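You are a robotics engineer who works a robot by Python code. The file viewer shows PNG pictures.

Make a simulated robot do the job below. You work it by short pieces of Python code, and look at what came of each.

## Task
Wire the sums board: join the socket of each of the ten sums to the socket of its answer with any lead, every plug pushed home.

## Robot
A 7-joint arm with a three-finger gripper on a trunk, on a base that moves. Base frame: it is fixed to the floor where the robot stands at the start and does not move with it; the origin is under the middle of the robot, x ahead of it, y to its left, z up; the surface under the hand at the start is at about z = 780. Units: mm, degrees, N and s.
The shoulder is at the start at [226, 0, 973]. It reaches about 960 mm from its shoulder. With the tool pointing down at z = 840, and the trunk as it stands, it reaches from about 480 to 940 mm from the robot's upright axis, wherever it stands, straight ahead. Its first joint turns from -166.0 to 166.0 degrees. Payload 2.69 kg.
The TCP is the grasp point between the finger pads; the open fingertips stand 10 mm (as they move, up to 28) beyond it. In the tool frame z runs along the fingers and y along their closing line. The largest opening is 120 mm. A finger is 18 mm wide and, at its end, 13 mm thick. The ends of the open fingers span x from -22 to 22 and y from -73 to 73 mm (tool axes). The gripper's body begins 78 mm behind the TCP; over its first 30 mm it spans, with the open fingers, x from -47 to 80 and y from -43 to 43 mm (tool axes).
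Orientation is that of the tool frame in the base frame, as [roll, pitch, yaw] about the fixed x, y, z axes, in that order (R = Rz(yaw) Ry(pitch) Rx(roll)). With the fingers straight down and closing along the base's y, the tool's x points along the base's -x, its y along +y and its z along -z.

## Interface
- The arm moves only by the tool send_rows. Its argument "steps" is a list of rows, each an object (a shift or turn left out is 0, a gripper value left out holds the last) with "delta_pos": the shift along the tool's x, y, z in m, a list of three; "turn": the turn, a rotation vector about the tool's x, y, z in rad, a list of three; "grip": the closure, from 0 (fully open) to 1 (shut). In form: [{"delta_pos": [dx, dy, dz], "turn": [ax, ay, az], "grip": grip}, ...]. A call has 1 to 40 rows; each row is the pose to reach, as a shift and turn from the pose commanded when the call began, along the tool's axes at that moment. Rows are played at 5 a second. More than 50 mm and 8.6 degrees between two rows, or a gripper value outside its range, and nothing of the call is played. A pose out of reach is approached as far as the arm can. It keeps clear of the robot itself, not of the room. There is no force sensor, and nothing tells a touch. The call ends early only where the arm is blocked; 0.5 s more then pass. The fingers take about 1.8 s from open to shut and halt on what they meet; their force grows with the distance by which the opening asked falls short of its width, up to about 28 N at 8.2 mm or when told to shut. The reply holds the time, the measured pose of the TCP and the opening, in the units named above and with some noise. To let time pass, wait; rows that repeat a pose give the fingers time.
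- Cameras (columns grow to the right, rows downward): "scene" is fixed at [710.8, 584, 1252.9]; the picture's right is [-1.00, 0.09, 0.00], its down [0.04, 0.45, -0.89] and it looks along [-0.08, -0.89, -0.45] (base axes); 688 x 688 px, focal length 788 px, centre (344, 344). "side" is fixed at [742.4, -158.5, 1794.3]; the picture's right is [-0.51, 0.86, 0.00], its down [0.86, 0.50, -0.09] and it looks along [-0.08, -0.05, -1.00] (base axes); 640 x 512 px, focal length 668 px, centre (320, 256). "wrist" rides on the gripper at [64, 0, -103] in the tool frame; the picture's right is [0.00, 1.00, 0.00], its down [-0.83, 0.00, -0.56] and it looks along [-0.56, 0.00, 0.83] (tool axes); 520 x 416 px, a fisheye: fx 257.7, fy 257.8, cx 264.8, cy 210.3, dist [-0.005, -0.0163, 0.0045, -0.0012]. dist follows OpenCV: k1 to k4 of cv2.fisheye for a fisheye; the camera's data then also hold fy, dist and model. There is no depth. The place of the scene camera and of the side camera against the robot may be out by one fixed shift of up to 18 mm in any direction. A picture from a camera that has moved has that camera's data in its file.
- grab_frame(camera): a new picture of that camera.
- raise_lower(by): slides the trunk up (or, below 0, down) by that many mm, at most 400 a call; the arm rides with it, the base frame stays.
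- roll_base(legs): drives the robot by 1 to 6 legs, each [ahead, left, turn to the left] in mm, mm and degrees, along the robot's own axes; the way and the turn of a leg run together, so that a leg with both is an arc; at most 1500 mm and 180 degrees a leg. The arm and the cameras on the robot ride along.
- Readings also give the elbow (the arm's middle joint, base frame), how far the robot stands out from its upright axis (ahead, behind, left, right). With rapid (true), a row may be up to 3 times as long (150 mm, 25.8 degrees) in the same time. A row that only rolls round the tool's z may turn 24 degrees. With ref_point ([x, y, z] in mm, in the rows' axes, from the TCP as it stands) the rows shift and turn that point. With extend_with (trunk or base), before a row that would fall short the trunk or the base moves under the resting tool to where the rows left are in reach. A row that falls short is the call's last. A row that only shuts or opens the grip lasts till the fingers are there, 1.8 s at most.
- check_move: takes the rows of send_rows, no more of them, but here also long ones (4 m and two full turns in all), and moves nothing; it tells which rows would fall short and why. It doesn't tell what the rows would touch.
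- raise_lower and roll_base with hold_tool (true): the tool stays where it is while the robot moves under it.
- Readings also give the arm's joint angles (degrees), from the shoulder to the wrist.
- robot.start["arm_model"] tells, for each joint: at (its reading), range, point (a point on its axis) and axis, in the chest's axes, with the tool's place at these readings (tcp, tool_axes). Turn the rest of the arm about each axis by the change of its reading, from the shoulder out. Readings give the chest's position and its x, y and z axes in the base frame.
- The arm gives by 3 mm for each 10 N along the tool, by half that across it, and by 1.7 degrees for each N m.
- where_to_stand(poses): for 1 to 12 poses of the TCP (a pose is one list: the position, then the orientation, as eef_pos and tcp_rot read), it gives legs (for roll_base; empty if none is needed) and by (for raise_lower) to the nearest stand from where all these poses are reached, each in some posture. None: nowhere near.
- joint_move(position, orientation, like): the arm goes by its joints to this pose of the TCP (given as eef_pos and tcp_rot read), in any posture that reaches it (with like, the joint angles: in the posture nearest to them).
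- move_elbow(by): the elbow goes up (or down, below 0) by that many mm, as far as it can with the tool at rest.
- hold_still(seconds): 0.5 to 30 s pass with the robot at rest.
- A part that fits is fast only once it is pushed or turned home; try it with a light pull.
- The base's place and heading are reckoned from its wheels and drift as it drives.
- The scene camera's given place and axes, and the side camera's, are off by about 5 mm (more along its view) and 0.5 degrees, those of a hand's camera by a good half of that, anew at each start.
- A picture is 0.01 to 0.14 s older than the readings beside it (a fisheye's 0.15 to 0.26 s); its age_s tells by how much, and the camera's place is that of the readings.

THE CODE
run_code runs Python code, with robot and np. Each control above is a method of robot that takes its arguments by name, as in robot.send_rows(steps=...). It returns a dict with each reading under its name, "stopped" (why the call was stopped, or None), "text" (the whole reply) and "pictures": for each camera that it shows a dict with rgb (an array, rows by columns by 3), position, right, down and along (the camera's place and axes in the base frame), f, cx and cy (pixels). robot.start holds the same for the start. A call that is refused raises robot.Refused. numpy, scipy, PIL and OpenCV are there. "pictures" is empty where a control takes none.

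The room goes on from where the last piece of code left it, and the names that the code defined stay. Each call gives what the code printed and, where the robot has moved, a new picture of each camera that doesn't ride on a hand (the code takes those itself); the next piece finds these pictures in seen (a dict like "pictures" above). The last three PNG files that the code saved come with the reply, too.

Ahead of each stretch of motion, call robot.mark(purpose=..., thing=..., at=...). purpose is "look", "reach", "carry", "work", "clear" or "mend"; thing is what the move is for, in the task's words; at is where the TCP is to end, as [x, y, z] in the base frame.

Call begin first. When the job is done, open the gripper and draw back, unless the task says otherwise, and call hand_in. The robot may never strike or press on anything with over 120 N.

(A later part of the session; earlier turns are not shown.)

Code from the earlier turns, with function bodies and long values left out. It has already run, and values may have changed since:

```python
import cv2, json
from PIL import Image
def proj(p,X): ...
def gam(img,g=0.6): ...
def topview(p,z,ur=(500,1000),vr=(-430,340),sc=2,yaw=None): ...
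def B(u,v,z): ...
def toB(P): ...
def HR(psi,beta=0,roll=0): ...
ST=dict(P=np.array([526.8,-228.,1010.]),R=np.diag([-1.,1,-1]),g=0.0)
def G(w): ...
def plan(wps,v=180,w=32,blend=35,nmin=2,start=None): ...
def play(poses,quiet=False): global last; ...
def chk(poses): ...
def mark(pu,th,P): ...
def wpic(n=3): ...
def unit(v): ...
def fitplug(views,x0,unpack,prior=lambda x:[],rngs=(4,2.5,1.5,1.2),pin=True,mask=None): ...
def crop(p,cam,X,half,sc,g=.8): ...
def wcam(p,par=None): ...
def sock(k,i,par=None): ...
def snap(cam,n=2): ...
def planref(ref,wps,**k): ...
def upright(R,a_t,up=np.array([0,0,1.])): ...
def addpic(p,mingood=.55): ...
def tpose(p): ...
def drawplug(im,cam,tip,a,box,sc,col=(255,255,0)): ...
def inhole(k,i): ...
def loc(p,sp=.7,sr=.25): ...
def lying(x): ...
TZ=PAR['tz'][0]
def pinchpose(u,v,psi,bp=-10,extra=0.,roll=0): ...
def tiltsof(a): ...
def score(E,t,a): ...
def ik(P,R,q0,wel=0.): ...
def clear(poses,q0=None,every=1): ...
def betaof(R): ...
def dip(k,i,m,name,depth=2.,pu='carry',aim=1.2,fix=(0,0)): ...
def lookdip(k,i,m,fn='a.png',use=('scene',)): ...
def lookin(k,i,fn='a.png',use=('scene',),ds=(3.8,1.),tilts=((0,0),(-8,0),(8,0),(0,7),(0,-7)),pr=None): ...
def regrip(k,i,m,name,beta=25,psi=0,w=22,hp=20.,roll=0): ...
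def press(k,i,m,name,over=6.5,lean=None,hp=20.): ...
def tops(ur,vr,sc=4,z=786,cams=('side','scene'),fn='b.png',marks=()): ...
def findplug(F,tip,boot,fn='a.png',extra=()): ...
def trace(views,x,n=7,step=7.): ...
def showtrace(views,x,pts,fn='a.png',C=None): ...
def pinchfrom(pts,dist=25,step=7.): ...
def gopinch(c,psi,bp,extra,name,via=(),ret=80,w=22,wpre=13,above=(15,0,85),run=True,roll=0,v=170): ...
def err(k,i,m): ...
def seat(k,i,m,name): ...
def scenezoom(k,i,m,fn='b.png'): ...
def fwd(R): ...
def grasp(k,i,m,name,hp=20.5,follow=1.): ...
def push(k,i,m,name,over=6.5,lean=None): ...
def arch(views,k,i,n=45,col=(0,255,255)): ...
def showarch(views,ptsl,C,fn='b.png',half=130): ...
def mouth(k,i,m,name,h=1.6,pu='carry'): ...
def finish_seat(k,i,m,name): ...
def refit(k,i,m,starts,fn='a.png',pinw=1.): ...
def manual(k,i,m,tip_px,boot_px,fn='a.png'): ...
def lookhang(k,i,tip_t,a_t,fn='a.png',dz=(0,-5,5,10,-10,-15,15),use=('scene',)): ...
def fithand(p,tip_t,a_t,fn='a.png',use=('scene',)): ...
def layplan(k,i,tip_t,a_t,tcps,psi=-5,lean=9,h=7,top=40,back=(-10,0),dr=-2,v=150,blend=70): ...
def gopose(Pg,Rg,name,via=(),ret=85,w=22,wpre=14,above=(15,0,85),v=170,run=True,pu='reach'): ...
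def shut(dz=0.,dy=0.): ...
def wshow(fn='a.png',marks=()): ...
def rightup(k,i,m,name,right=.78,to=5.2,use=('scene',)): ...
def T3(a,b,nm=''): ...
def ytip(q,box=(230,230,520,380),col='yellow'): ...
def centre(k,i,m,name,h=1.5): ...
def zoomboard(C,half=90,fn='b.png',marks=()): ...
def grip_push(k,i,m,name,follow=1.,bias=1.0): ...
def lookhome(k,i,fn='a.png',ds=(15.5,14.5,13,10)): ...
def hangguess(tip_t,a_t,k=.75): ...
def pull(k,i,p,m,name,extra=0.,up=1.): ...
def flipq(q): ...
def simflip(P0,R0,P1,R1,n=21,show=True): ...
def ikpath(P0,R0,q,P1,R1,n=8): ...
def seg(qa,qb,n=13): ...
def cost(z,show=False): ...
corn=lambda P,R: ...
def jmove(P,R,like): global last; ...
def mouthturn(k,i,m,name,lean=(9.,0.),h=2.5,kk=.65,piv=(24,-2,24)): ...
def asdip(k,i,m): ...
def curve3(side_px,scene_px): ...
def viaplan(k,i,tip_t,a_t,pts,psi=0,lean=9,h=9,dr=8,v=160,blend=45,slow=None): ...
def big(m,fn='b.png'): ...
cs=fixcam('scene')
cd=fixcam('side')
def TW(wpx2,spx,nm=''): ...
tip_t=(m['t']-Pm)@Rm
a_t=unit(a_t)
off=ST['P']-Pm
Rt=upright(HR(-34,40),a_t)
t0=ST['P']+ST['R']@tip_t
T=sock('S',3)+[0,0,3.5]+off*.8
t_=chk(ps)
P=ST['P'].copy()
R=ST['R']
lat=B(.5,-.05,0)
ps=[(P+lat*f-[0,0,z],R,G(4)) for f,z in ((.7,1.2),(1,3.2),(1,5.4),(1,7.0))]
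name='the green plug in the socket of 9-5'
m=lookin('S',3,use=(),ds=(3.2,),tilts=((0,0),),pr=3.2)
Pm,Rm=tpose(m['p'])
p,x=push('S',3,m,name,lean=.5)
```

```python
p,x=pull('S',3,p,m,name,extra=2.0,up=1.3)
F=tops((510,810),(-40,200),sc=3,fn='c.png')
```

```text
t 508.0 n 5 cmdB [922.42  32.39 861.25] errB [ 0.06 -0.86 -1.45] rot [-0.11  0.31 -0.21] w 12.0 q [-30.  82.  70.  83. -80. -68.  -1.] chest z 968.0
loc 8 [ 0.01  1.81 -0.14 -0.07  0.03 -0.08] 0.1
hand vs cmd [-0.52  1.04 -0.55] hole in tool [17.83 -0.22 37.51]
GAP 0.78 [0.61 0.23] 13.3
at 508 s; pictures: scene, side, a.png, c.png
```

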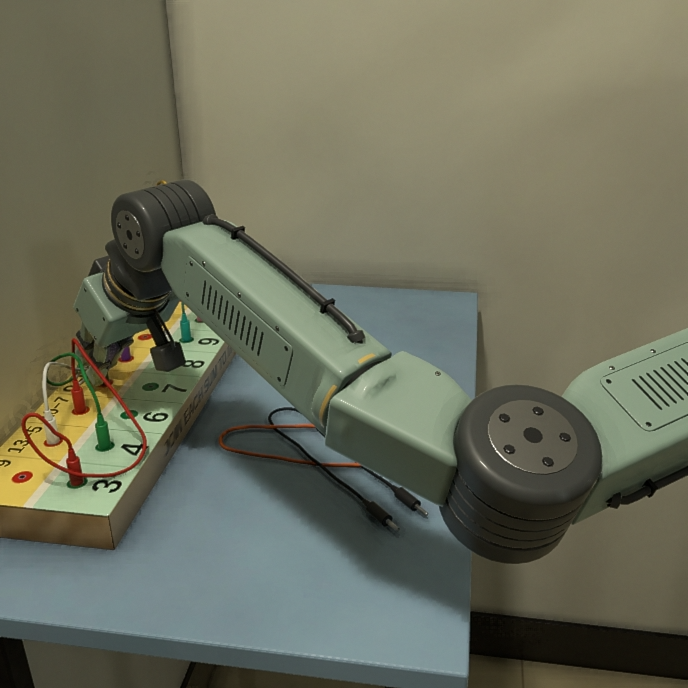

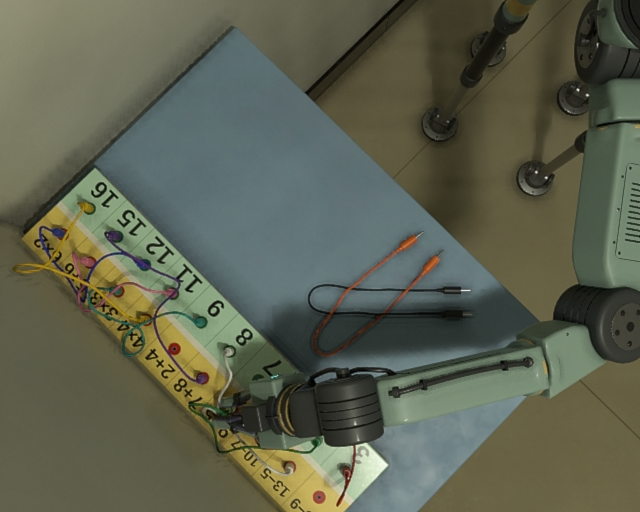

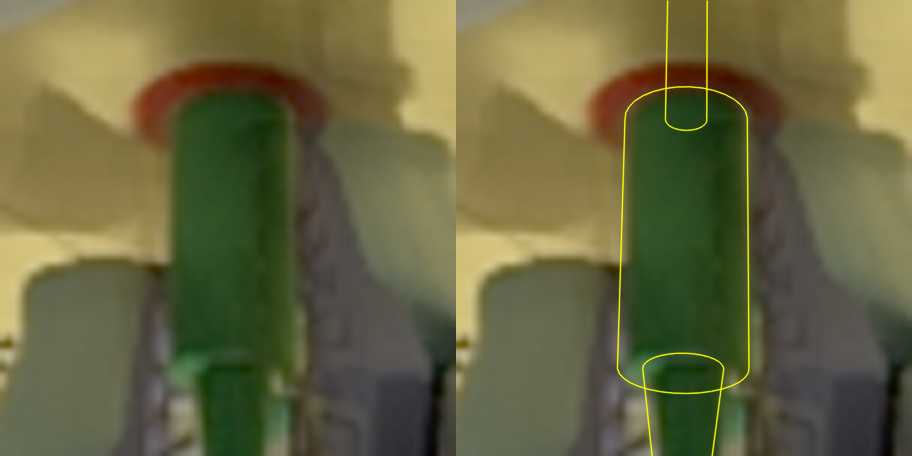

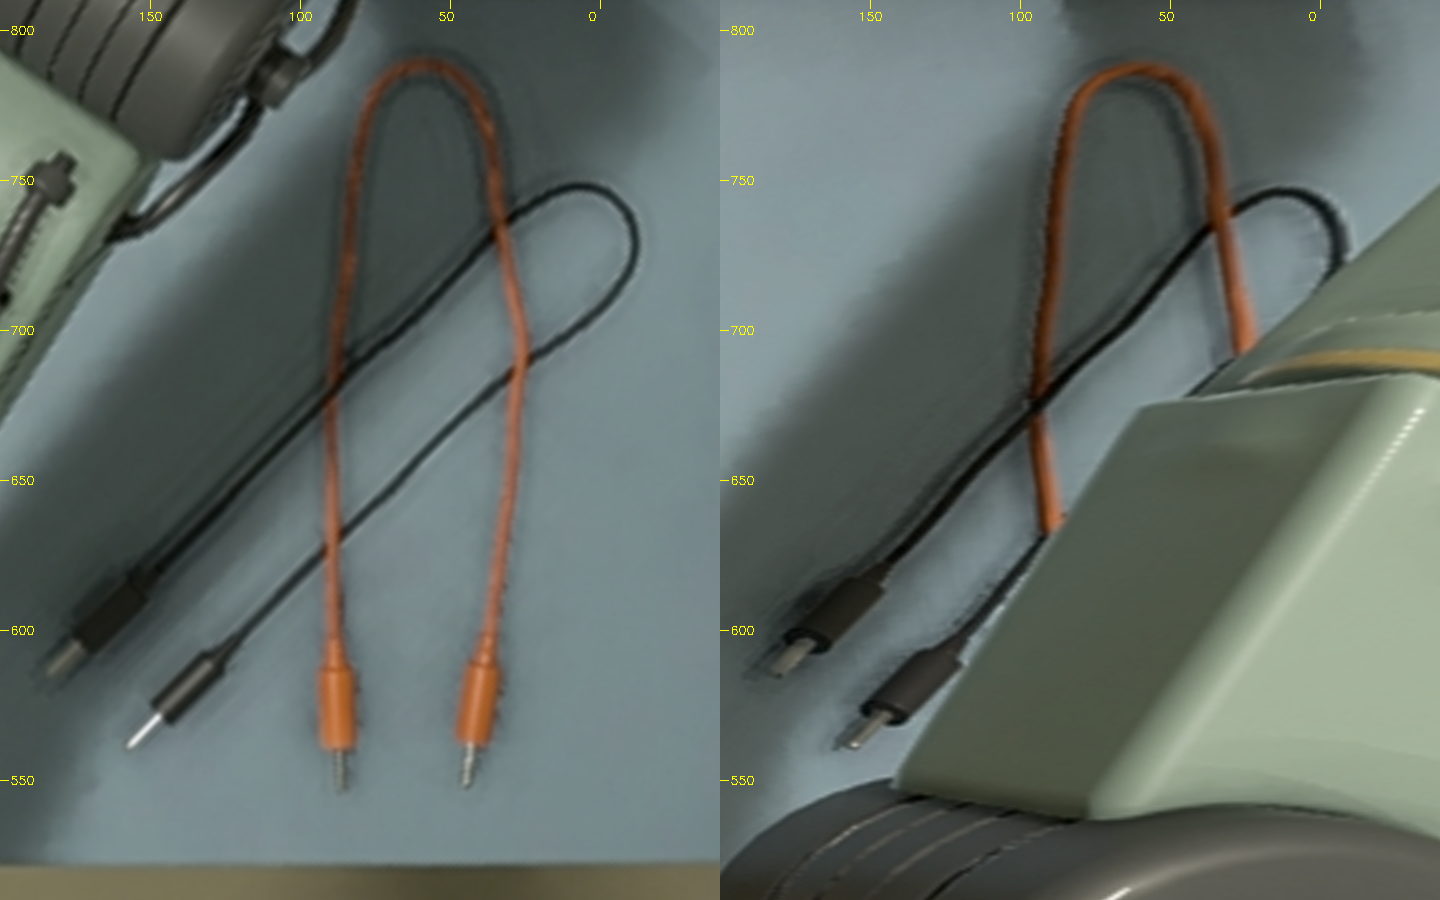

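```python
x,views=findplug({'side':F['side']},(548,45),(599,37.5)); 
x[2]=TZ+5.8; x[4]=0
t0,a0=lying(x); pts=np.array([B(*q) for q in [(598.5,37.0,786.8),(605.5,35.9,786),(612.4,34.8,785.2),(619.4,33.7,784.6),(626.3,32.6,784.3),(633.3,31.6,784.2),(640.2,30.6,784.3),(647.2,29.7,784.5)]])
im=topview(dict(cd,rgb=gam(F['side']['rgb'],.8)),786,(540,680),(0,100),7)
for q in toB(pts): cv2.circle(im,(int((100-q[1])*7),int((680-q[0])*7)),3,(255,255,0),1)
Image.fromarray(im).save('b.png')
name='the orange lead'
Pg,Rg=pinchpose(623.2,33.1,-9,-5,-1.0)
gopose(Pg,Rg,name,via=[(760,60,950)],ret=100,wpre=16,above=(15,0,85),run=False)
```

```text
plug [548.6   45.36 792.87  -9.46  -8.65] 0.12 [31.8]
19 every row is in reach
clearance {'side': (380, 'wrist'), 'back': (16, 'hand'), 'table': (-3, 'hand')} q end [ -41.   93.   81.  118. -101.  -99.  -55.] ik err 0.0
at 508 s; pictures: scene, side, b.png
```

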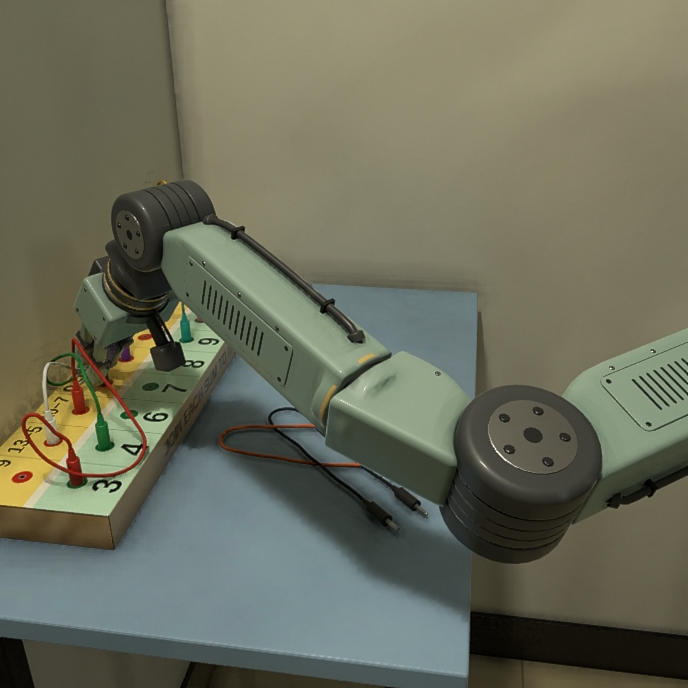

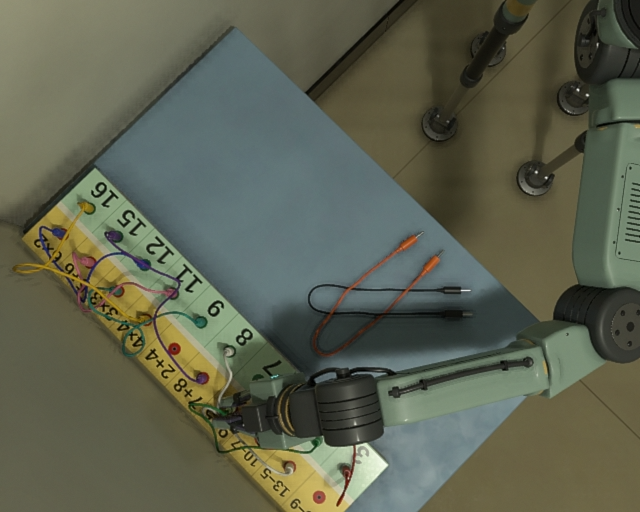

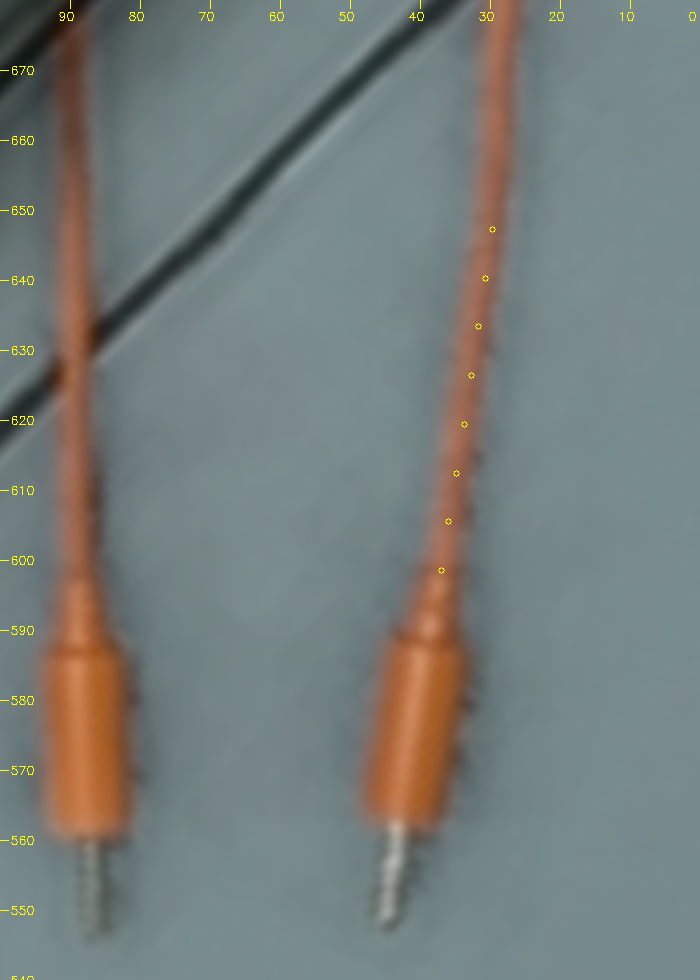

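```python
Pg,Rg=pinchpose(623.2,33.1,-9,-6,-.5)
gopose(Pg,Rg,name,via=[(760,60,950)],ret=100,wpre=16,above=(15,0,85))
p=wshow(marks=pts); addpic(p); loc(p,2.5,.4); Pm,Rm=tpose(p); print('hand-cmd',toB(Pm-ST['P'])); print(((pts-Pm)@Rm)[1:7])
sc=snap('scene',6); ims=[]
for k_,i_ in (('S',3),):
    im,box=crop(sc,cs,sock(k_,i_)+[0,0,18],34,9,.6); im2=im.copy(); drawplug(im2,cs,*inhole(k_,i_)([15.3,0,0,0,0]),box,9); ims+=[im,im2]
Image.fromarray(np.hstack(ims)).save('c.png'); zoomboard(sock('S',3)+B(-20,0,30),130,fn='b.png')
```

```text
19 every row is in reach
clearance {'side': (379, 'wrist'), 'back': (16, 'hand'), 'table': (-2, 'hand')} q end [ -40.   94.   81.  117. -102. -100.  -54.] ik err 0.0
t 512.5 n 19 cmdB [625.7   32.7  806.98] errB [1.69 0.82 2.12] rot [ 0.1  -0.62 -0.12] w 16.5 q [ -41.   98.   83.  116. -104.  -96.  -53.] chest z 967.5
hand-cmd [ 1.14 -0.1   1.94]
[[ 19.26  -0.12  24.91]
 [ 12.23  -0.14  25.02]
 [  5.12  -0.13  24.93]
 [ -1.86  -0.14  24.56]
 [ -8.91  -0.04  23.97]
 [-15.84   0.05  23.19]]
at 513 s; pictures: scene, side, a.png, c.png, b.png
```

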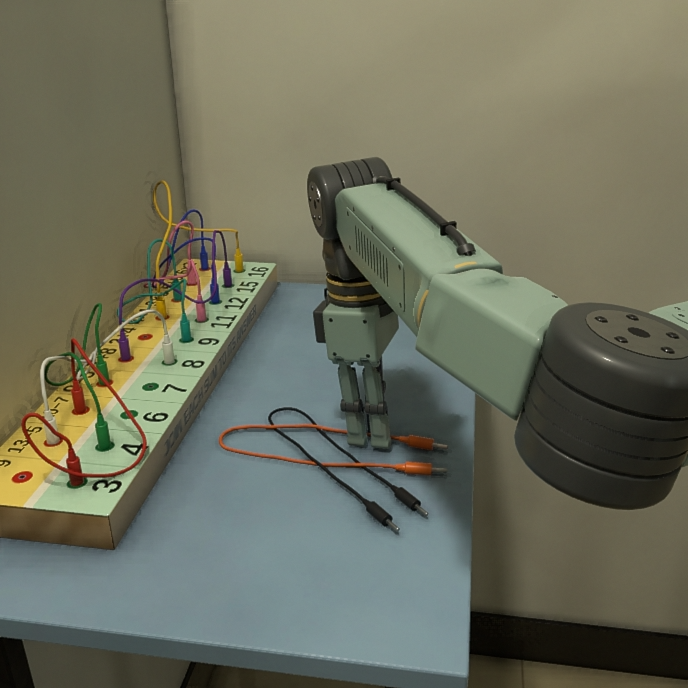

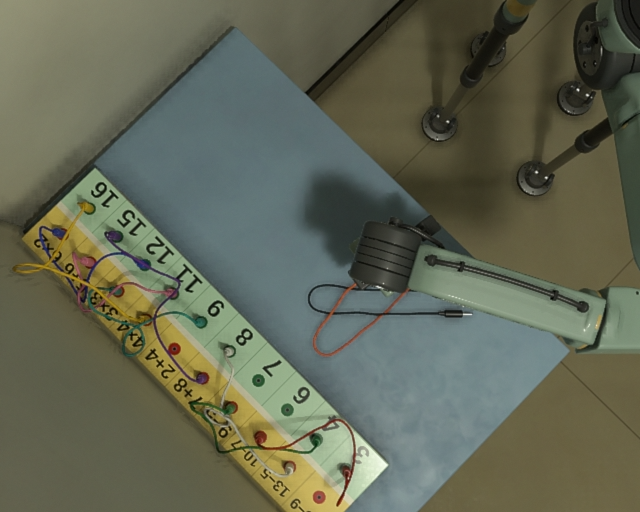

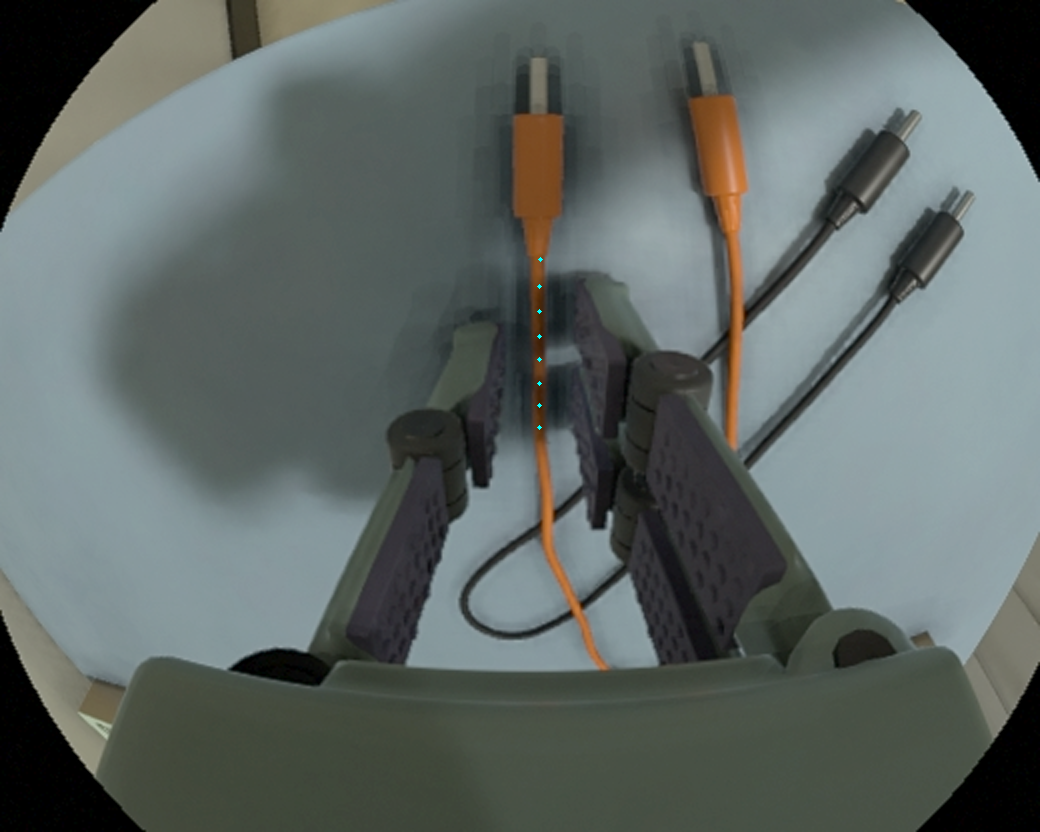

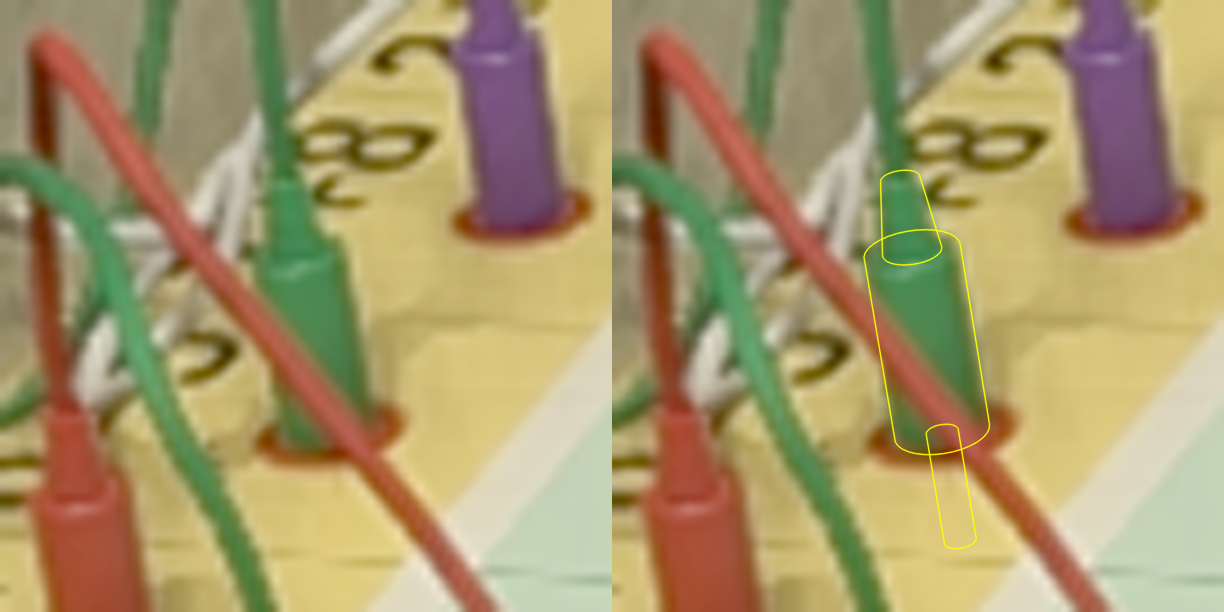

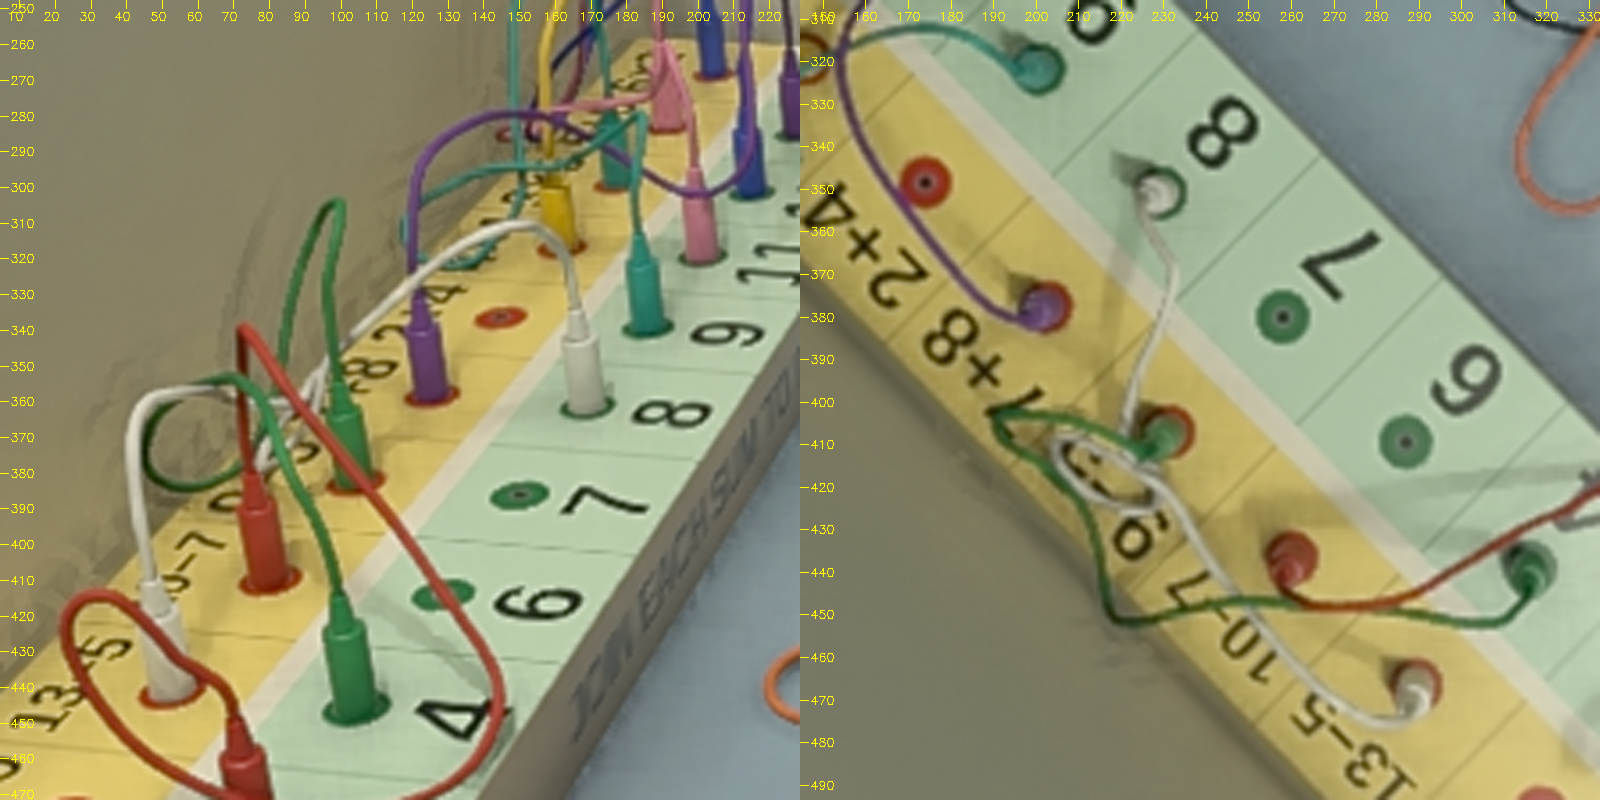

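```python
sc=snap('scene',8); cw=wcam(p)
def onplane(spx):
    "the point of the scene ray that lies in the hand's mid-plane"
    c0=cs['position']; d=cs['along']+cs['right']*(spx[0]-cs['cx'])/cs['f']+cs['down']*(spx[1]-cs['cy'])/cs['f']
    n=Rm[:,1]; s_=((Pm-c0)@n)/(d@n); return c0+d*s_
im,box=crop(sc,cs,B(622,33,790),55,10,.7)
for X in list(pts):
    z=(proj(cs,X)[0]-box[:2]+.5)*10-.5; cv2.circle(im,(int(z[0]),int(z[1])),3,(0,255,255),-1)
for x_ in (-22,-4,4,22):
    for y_ in (8.2,19):
        z=(proj(cs,Pm+Rm@[x_,y_,24.2])[0]-box[:2]+.5)*10-.5; cv2.circle(im,(int(z[0]),int(z[1])),3,(255,255,0),-1)
Image.fromarray(im).save('b.png'); print(box)
x,E,er=fitplug([(cw,p),(cs,sc)],[548,45,786.8,-9.4,0],lying,rngs=(3,1.5,1.2)); print(x,score(E,*lying(x)))
x1,E,er=fitplug([(cw,p)],[548,45,786.8,-9.4,0],lying,prior=lambda x:[x[4]/.5],rngs=(3,1.5,1.2)); print(x1,score(E,*lying(x1)))
```

```text
[323 377 433 487]
[547.01  44.61 785.41  -9.16   1.53] [39.2, 18.5]
[546.9   44.64 786.19  -9.22   0.17] [39.2]
at 513 s; pictures: b.png
```

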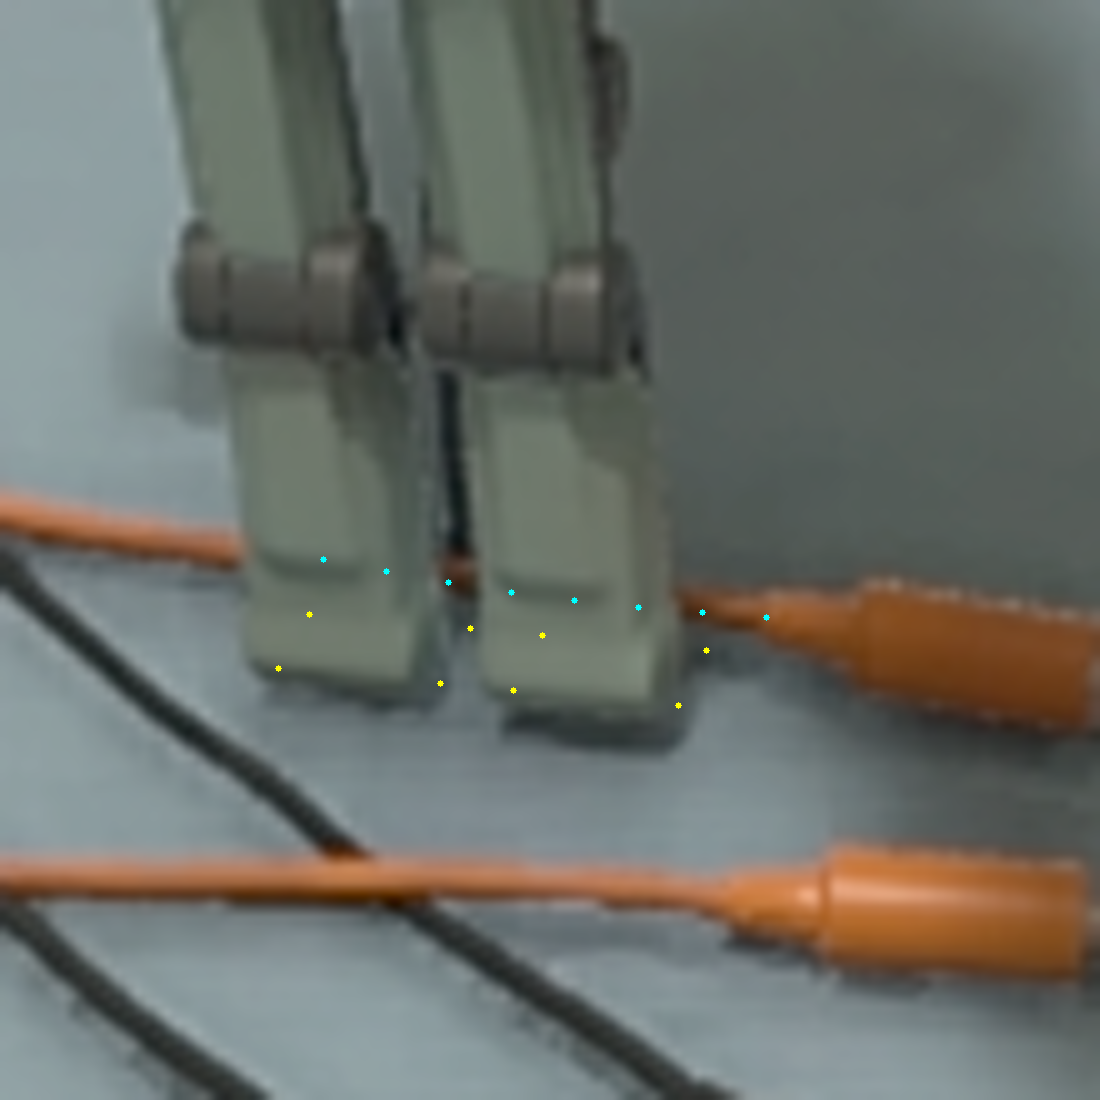

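```python
Pg,Rg=pinchpose(621.7,33.3,-9,-4.3,-1.0); mark('reach',name,Pg)
play([(Pg,Rg,G(12)),(Pg,Rg,G(5)),(Pg,Rg,1.),(Pg,Rg,1.)])
p=wpic(2); cw=wcam(p); Pm,Rm=tpose(p); t0,a0=lying(x1); tip_t,a_t=fithand(p,(t0-Pm)@Rm,a0@Rm); tg,ag=hangguess(tip_t,a_t,.8); print(tg,ag)
wps=[(B(632,33,880),HR(-9,2),1),(B(730,55,1000),HR(-5,20),1),(B(790,80,1105),HR(0,38),1),(B(715,88,1180),HR(0,48),1),(B(630,80,1210),HR(0,52),1),(B(610,5,1212),HR(0,54),1)]
ps=plan(wps,v=135,blend=60); t_=chk(ps); print(len(ps),t_); clear(ps,every=2)
```

```text
t 513.8 n 4 cmdB [623.49  33.02 805.9 ] errB [0.76 1.45 1.4 ] rot [ 0.29 -0.75  0.37] w 2.2 q [ -42.   97.   82.  118. -103.  -96.  -54.] chest z 967.4
wrist [76.51 -3.1  26.89  0.04 -0.09] 38.7
stereo [76.29 -3.07 26.37  0.04 -0.07] [38.5, 30.8]
[76.29 -7.98 26.37] [-0.99  0.12 -0.07]
28 every row is in reach
clearance {'side': (356, 'wrist'), 'back': (175, 'hand'), 'table': (7, 'hand')} q end [-55. 122.  34. 118. -97. -94. -66.] ik err 0.0
at 514 s; pictures: scene, side, a.png
```

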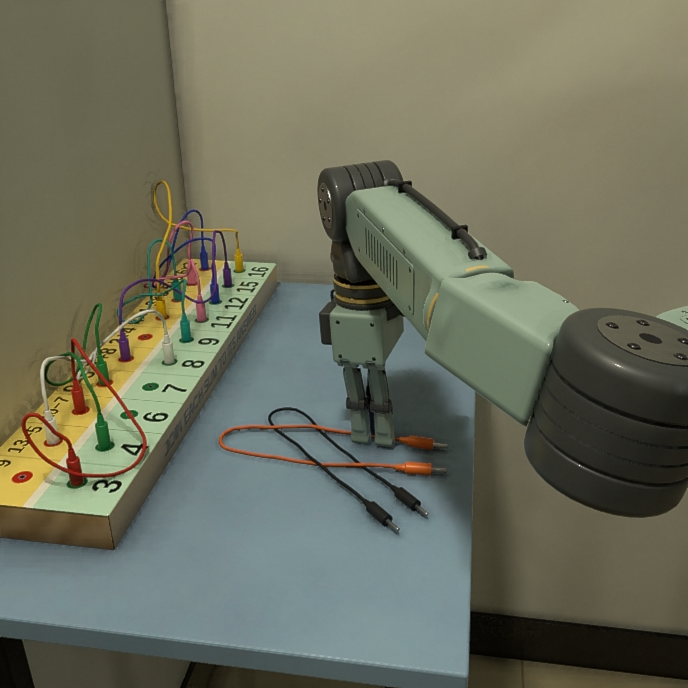

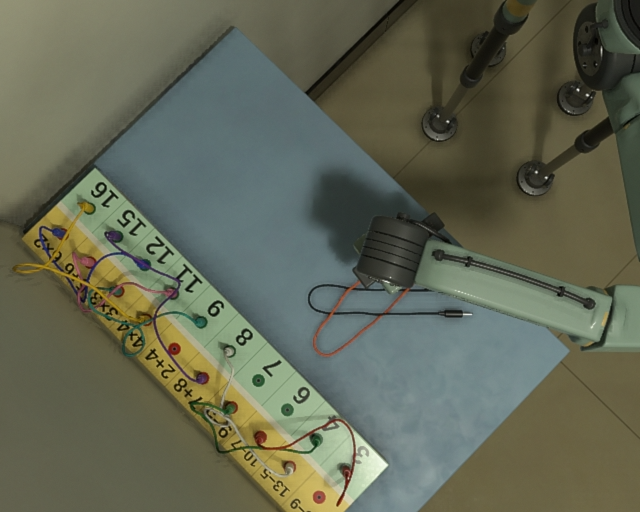

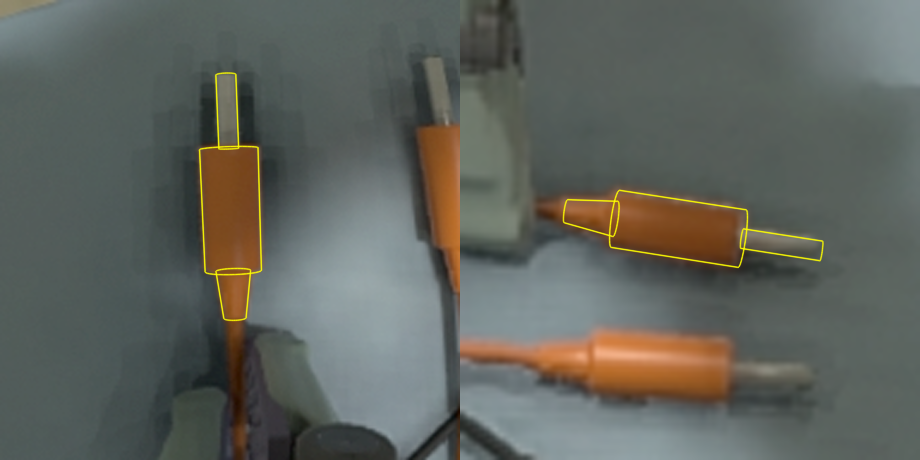

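```python
ps=plan(wps[:-1],v=135,blend=60); t_=chk(ps)
if t_.startswith('every'):
    mark('carry','the orange lead: draw it from under the black one',ps[-1][0]); play(ps)
sc=snap('scene',3); sd=snap('side',3)
i1,b1=crop(sc,cs,B(660,85,820),90,5,.7); i2,b2=crop(sd,cd,B(660,85,800),90,5,.7)
Image.fromarray(np.hstack([i1,i2])).save('b.png'); p=wshow()
```

```text
t 519.1 n 25 cmdB [ 630.   80. 1210.] errB [ 0.5  -0.22  0.  ] rot [0.12 0.3  0.05] w 2.2 q [-56. 114.  33. 114. -94. -98. -55.] chest z 967.6
at 522 s; pictures: scene, side, b.png, a.png
```

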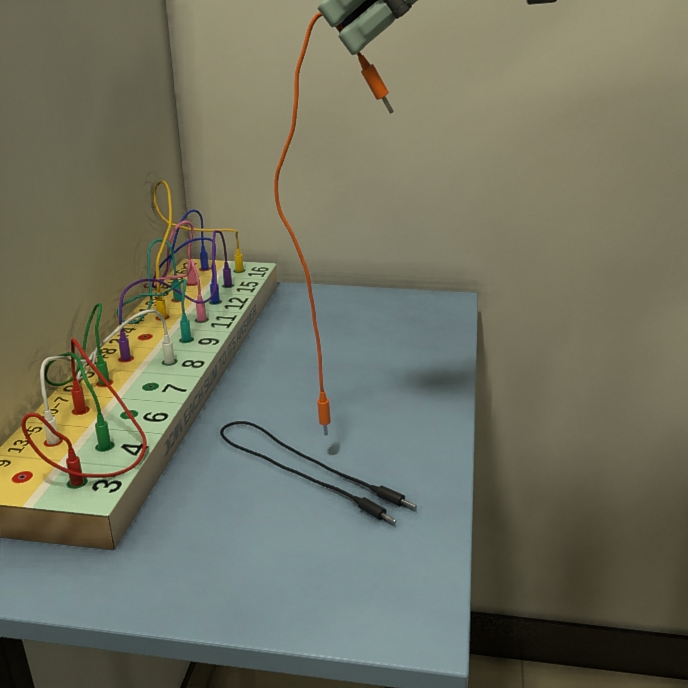

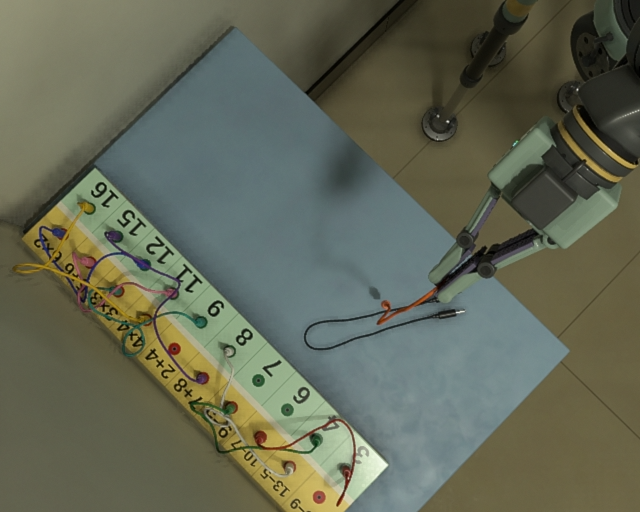

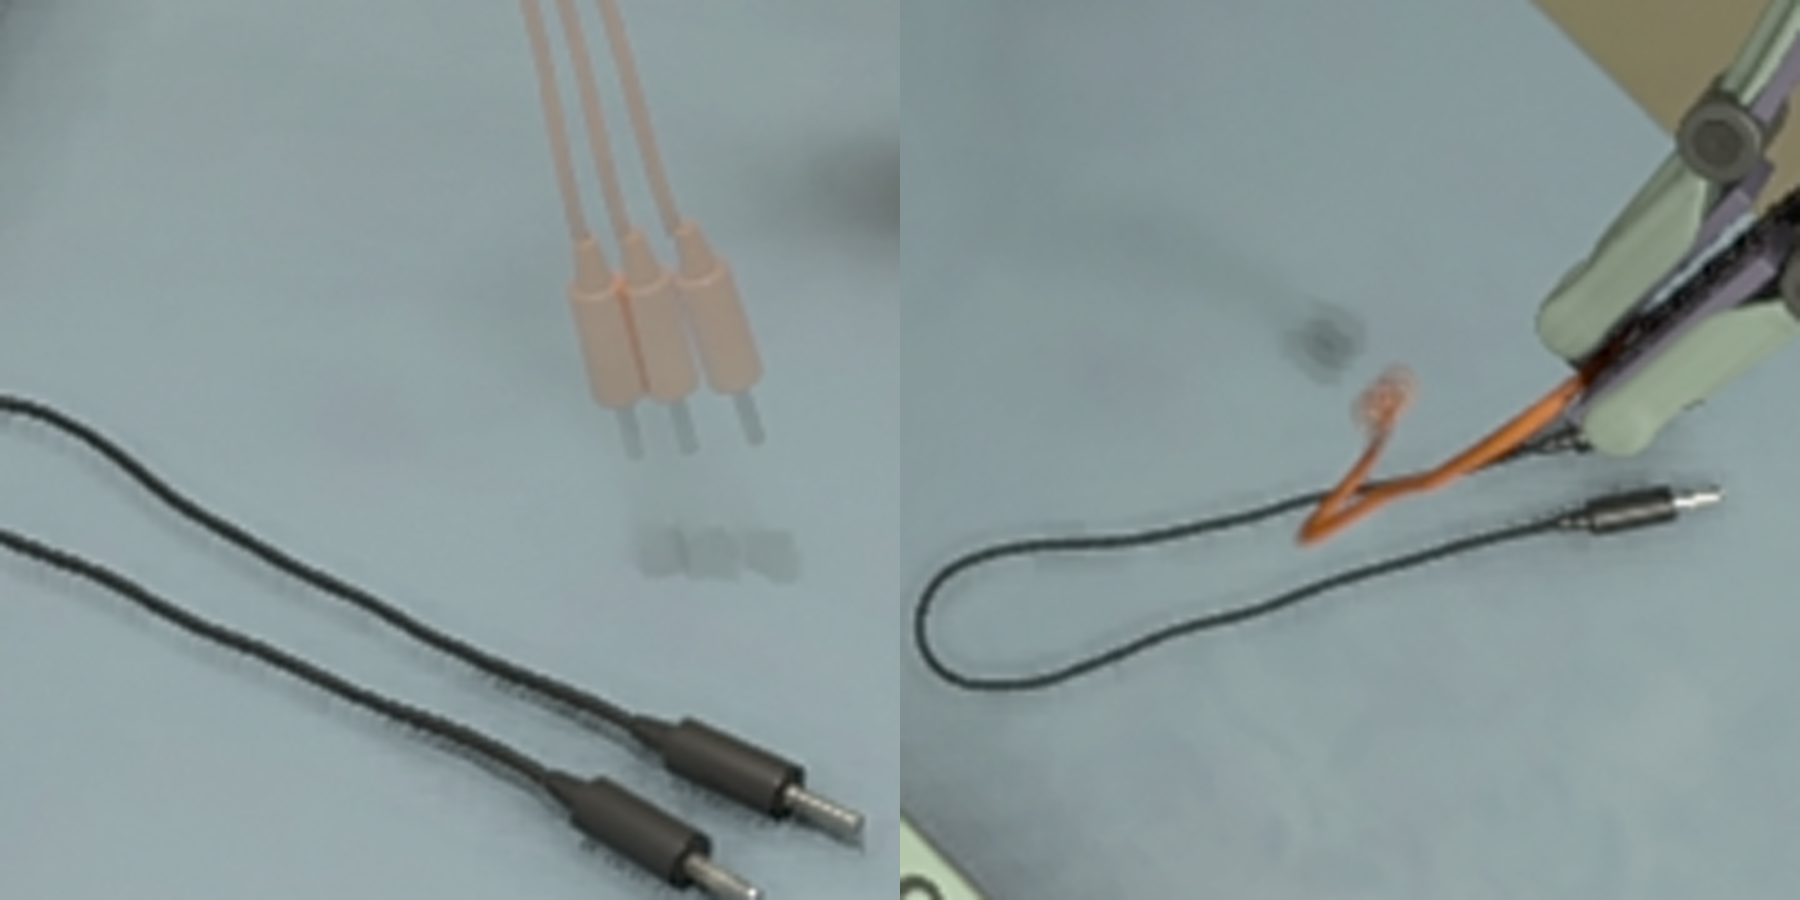

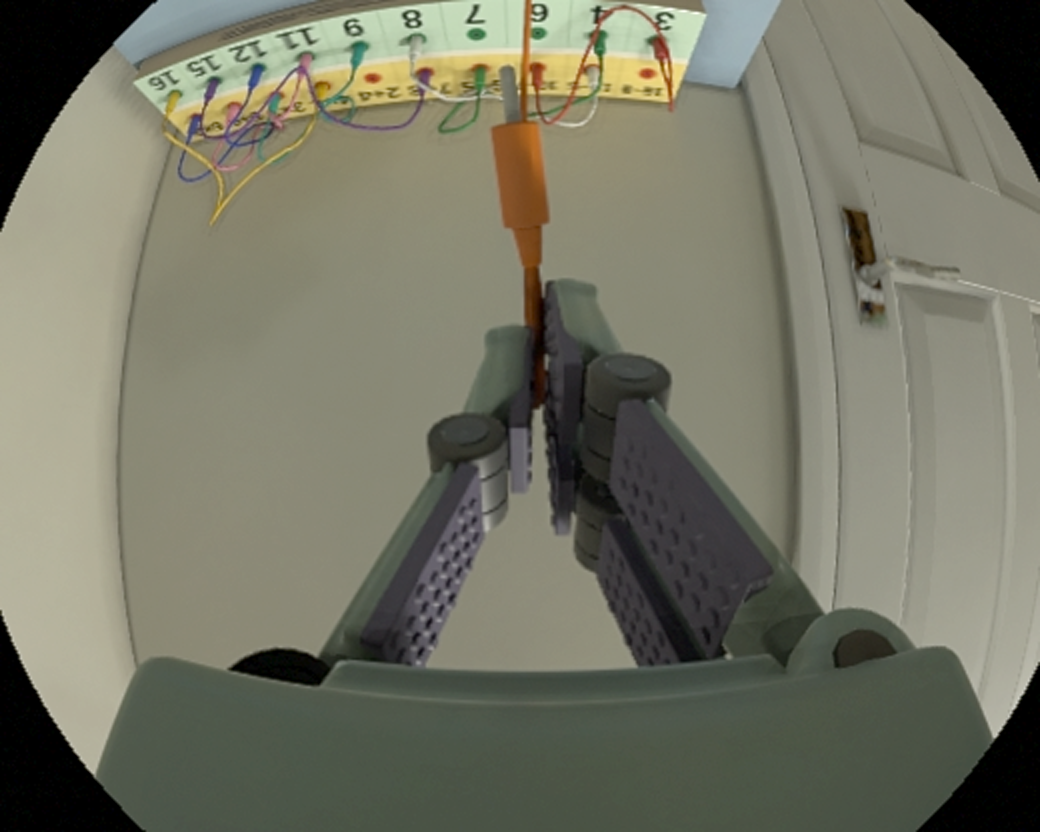

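```python
p=wpic(3); addpic(p); loc(p,1.5,.3); tip_t,a_t=fithand(p,tg,ag); print(tip_t,a_t,tiltsof(tpose(p)[1]@a_t))
name='the orange plug to the socket of 6'
ps,tip2,a2,ok=layplan('A',2,tip_t,a_t,[(655,-80,1203,.25),(668,-80,1150,.35),(745,-20,1085,.65)],psi=0,lean=10,h=10,top=50,dr=-3,v=125,blend=50)
if ok:
    mark('carry',name,ps[-1][0]); play(ps); m=lookhang('A',2,tip2,a2,fn='b.png')
```

```text
loc 8 [ 0.51  0.94 -0.89  0.09  0.03 -0.02] 0.14
wrist [75.79 -8.29 30.18  0.12 -0.12] 40.8
stereo [75.62 -8.32 32.36  0.12 -0.15] [41.6, 47.9]
[75.62 -8.32 32.36] [-0.98  0.12 -0.14] (np.float64(29.870507020666004), np.float64(7.790811140093405))
beta 75 rows 28 every row is in reach
clearance {'side': (273, 'wrist'), 'back': (80, 'hand'), 'table': (76, 'hand')} q end [-49.  92.  91. 120. -18. -58. -75.] ik err 0.0
t 528.5 n 28 cmdB [868.57  84.36 912.08] errB [-0.13  0.75 -1.28] rot [ 0.15  0.05 -0.02] w 2.2 q [-48.  86.  86. 119. -19. -60. -68.] chest z 965.1
loc 6 [ 0.56  1.15 -1.38 -0.05 -0.15 -0.08] 0.11
wrist only [-9.87  3.83 10.42] [19.52 -1.89] 34.9
stereo     [-5.68  3.8   9.32] [14.87 -1.81] [34.9, 33.0] [ 0.14  0.23  0.03 -0.07  0.12  0.79]
rigid      [0.7  1.41 7.74] [ 9.89 -0.03]
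in tool [76.52 -5.87 22.59] [-1.    0.09 -0.01] hand-cmd [ 0.53  1.39 -2.28]
at 529 s; pictures: scene, side, a.png, b.png
```

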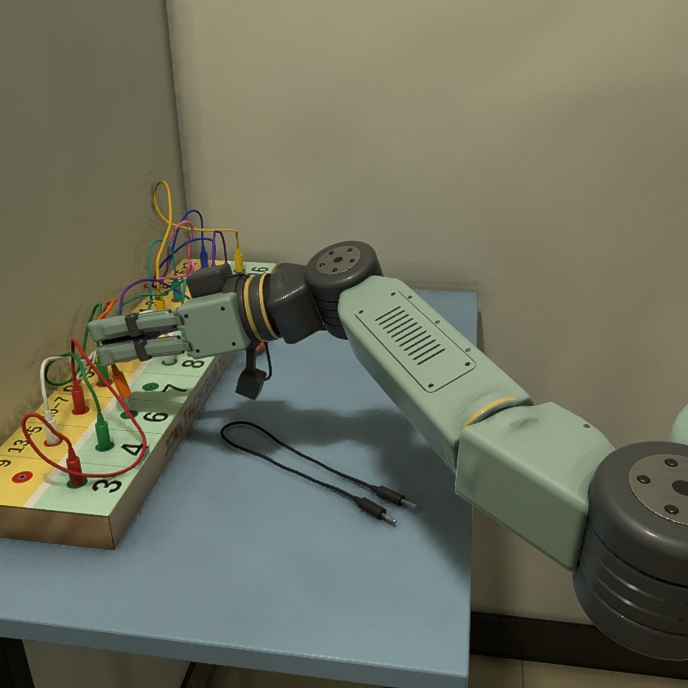

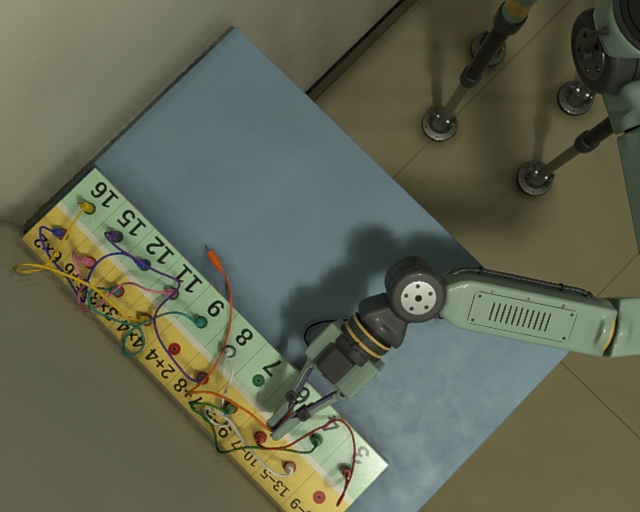

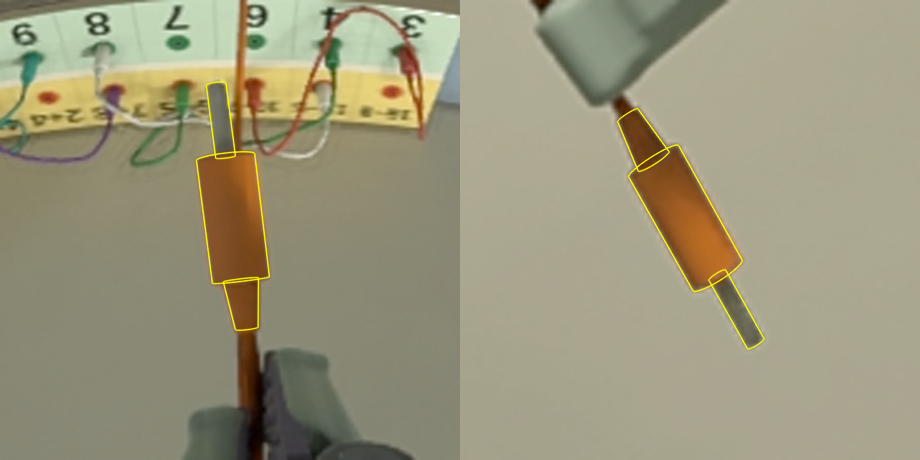

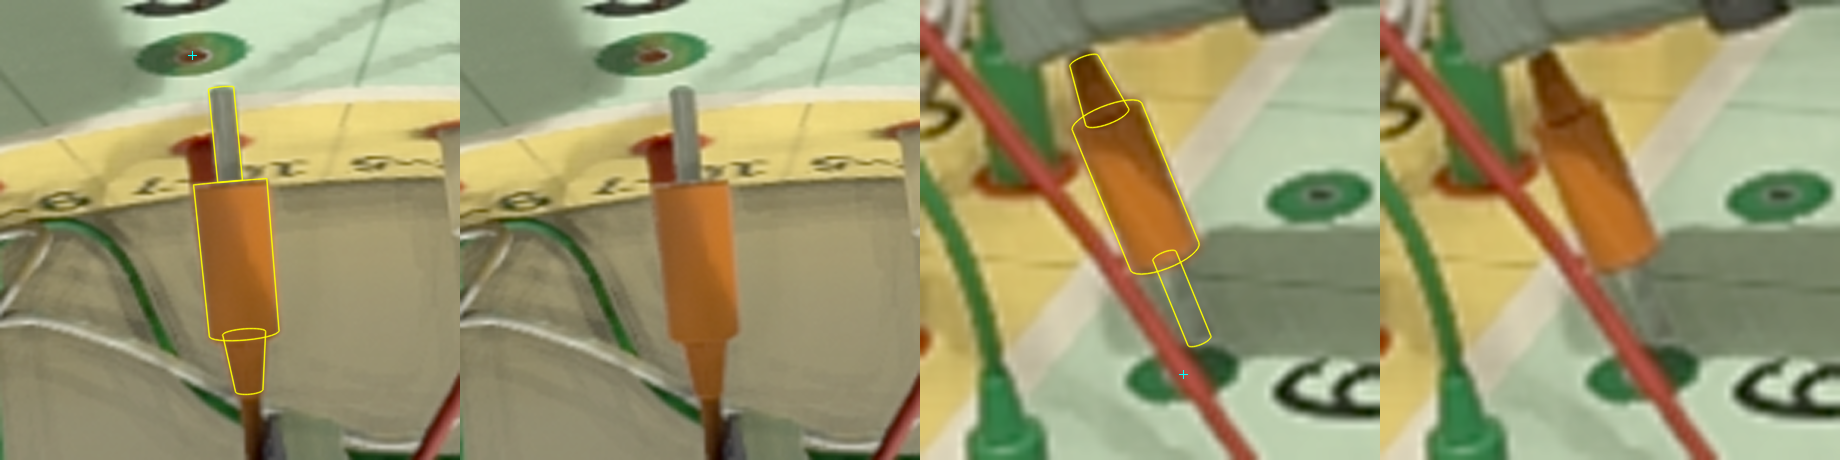

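```python
m=mouthturn('A',2,m,name,lean=(11,-.5),h=2.6,kk=.87,piv=(14,0,22)); print(err('A',2,m))
```

```text
beta 79.11385465808668 every row is in reach
clearance {'side': (434, 'wrist'), 'back': (80, 'hand'), 'table': (60, 'hand')} q end [-49.  81.  88. 120.  -9. -59. -71.] ik err 0.0
t 529.9 n 5 cmdB [868.51  82.61 904.48] errB [ 0.17 -0.43  0.52] rot [ 0.11  0.22 -0.31] w 2.2 q [-49.  82.  88. 120. -10. -59. -71.] chest z 969.2
loc 3 [-0.31  1.44 -0.93  0.1   0.02 -0.12] 0.02
wrist only [-5.73  0.04  4.69] [17.24 -1.29] 39.1
stereo     [-3.02  0.05  4.04] [13.16 -1.3 ] [39.0, 34.2] [ 0.05  0.04  0.05 -0.16  0.03  0.48]
rigid      [-1.71 -0.6   3.63] [11.27 -0.6 ]
in tool [76.45 -4.99 20.6 ] [-1.    0.07  0.04] hand-cmd [-0.63  0.46 -0.75]
[-2.75  0.02  4.04]
at 531 s; pictures: scene, side, a.png
```

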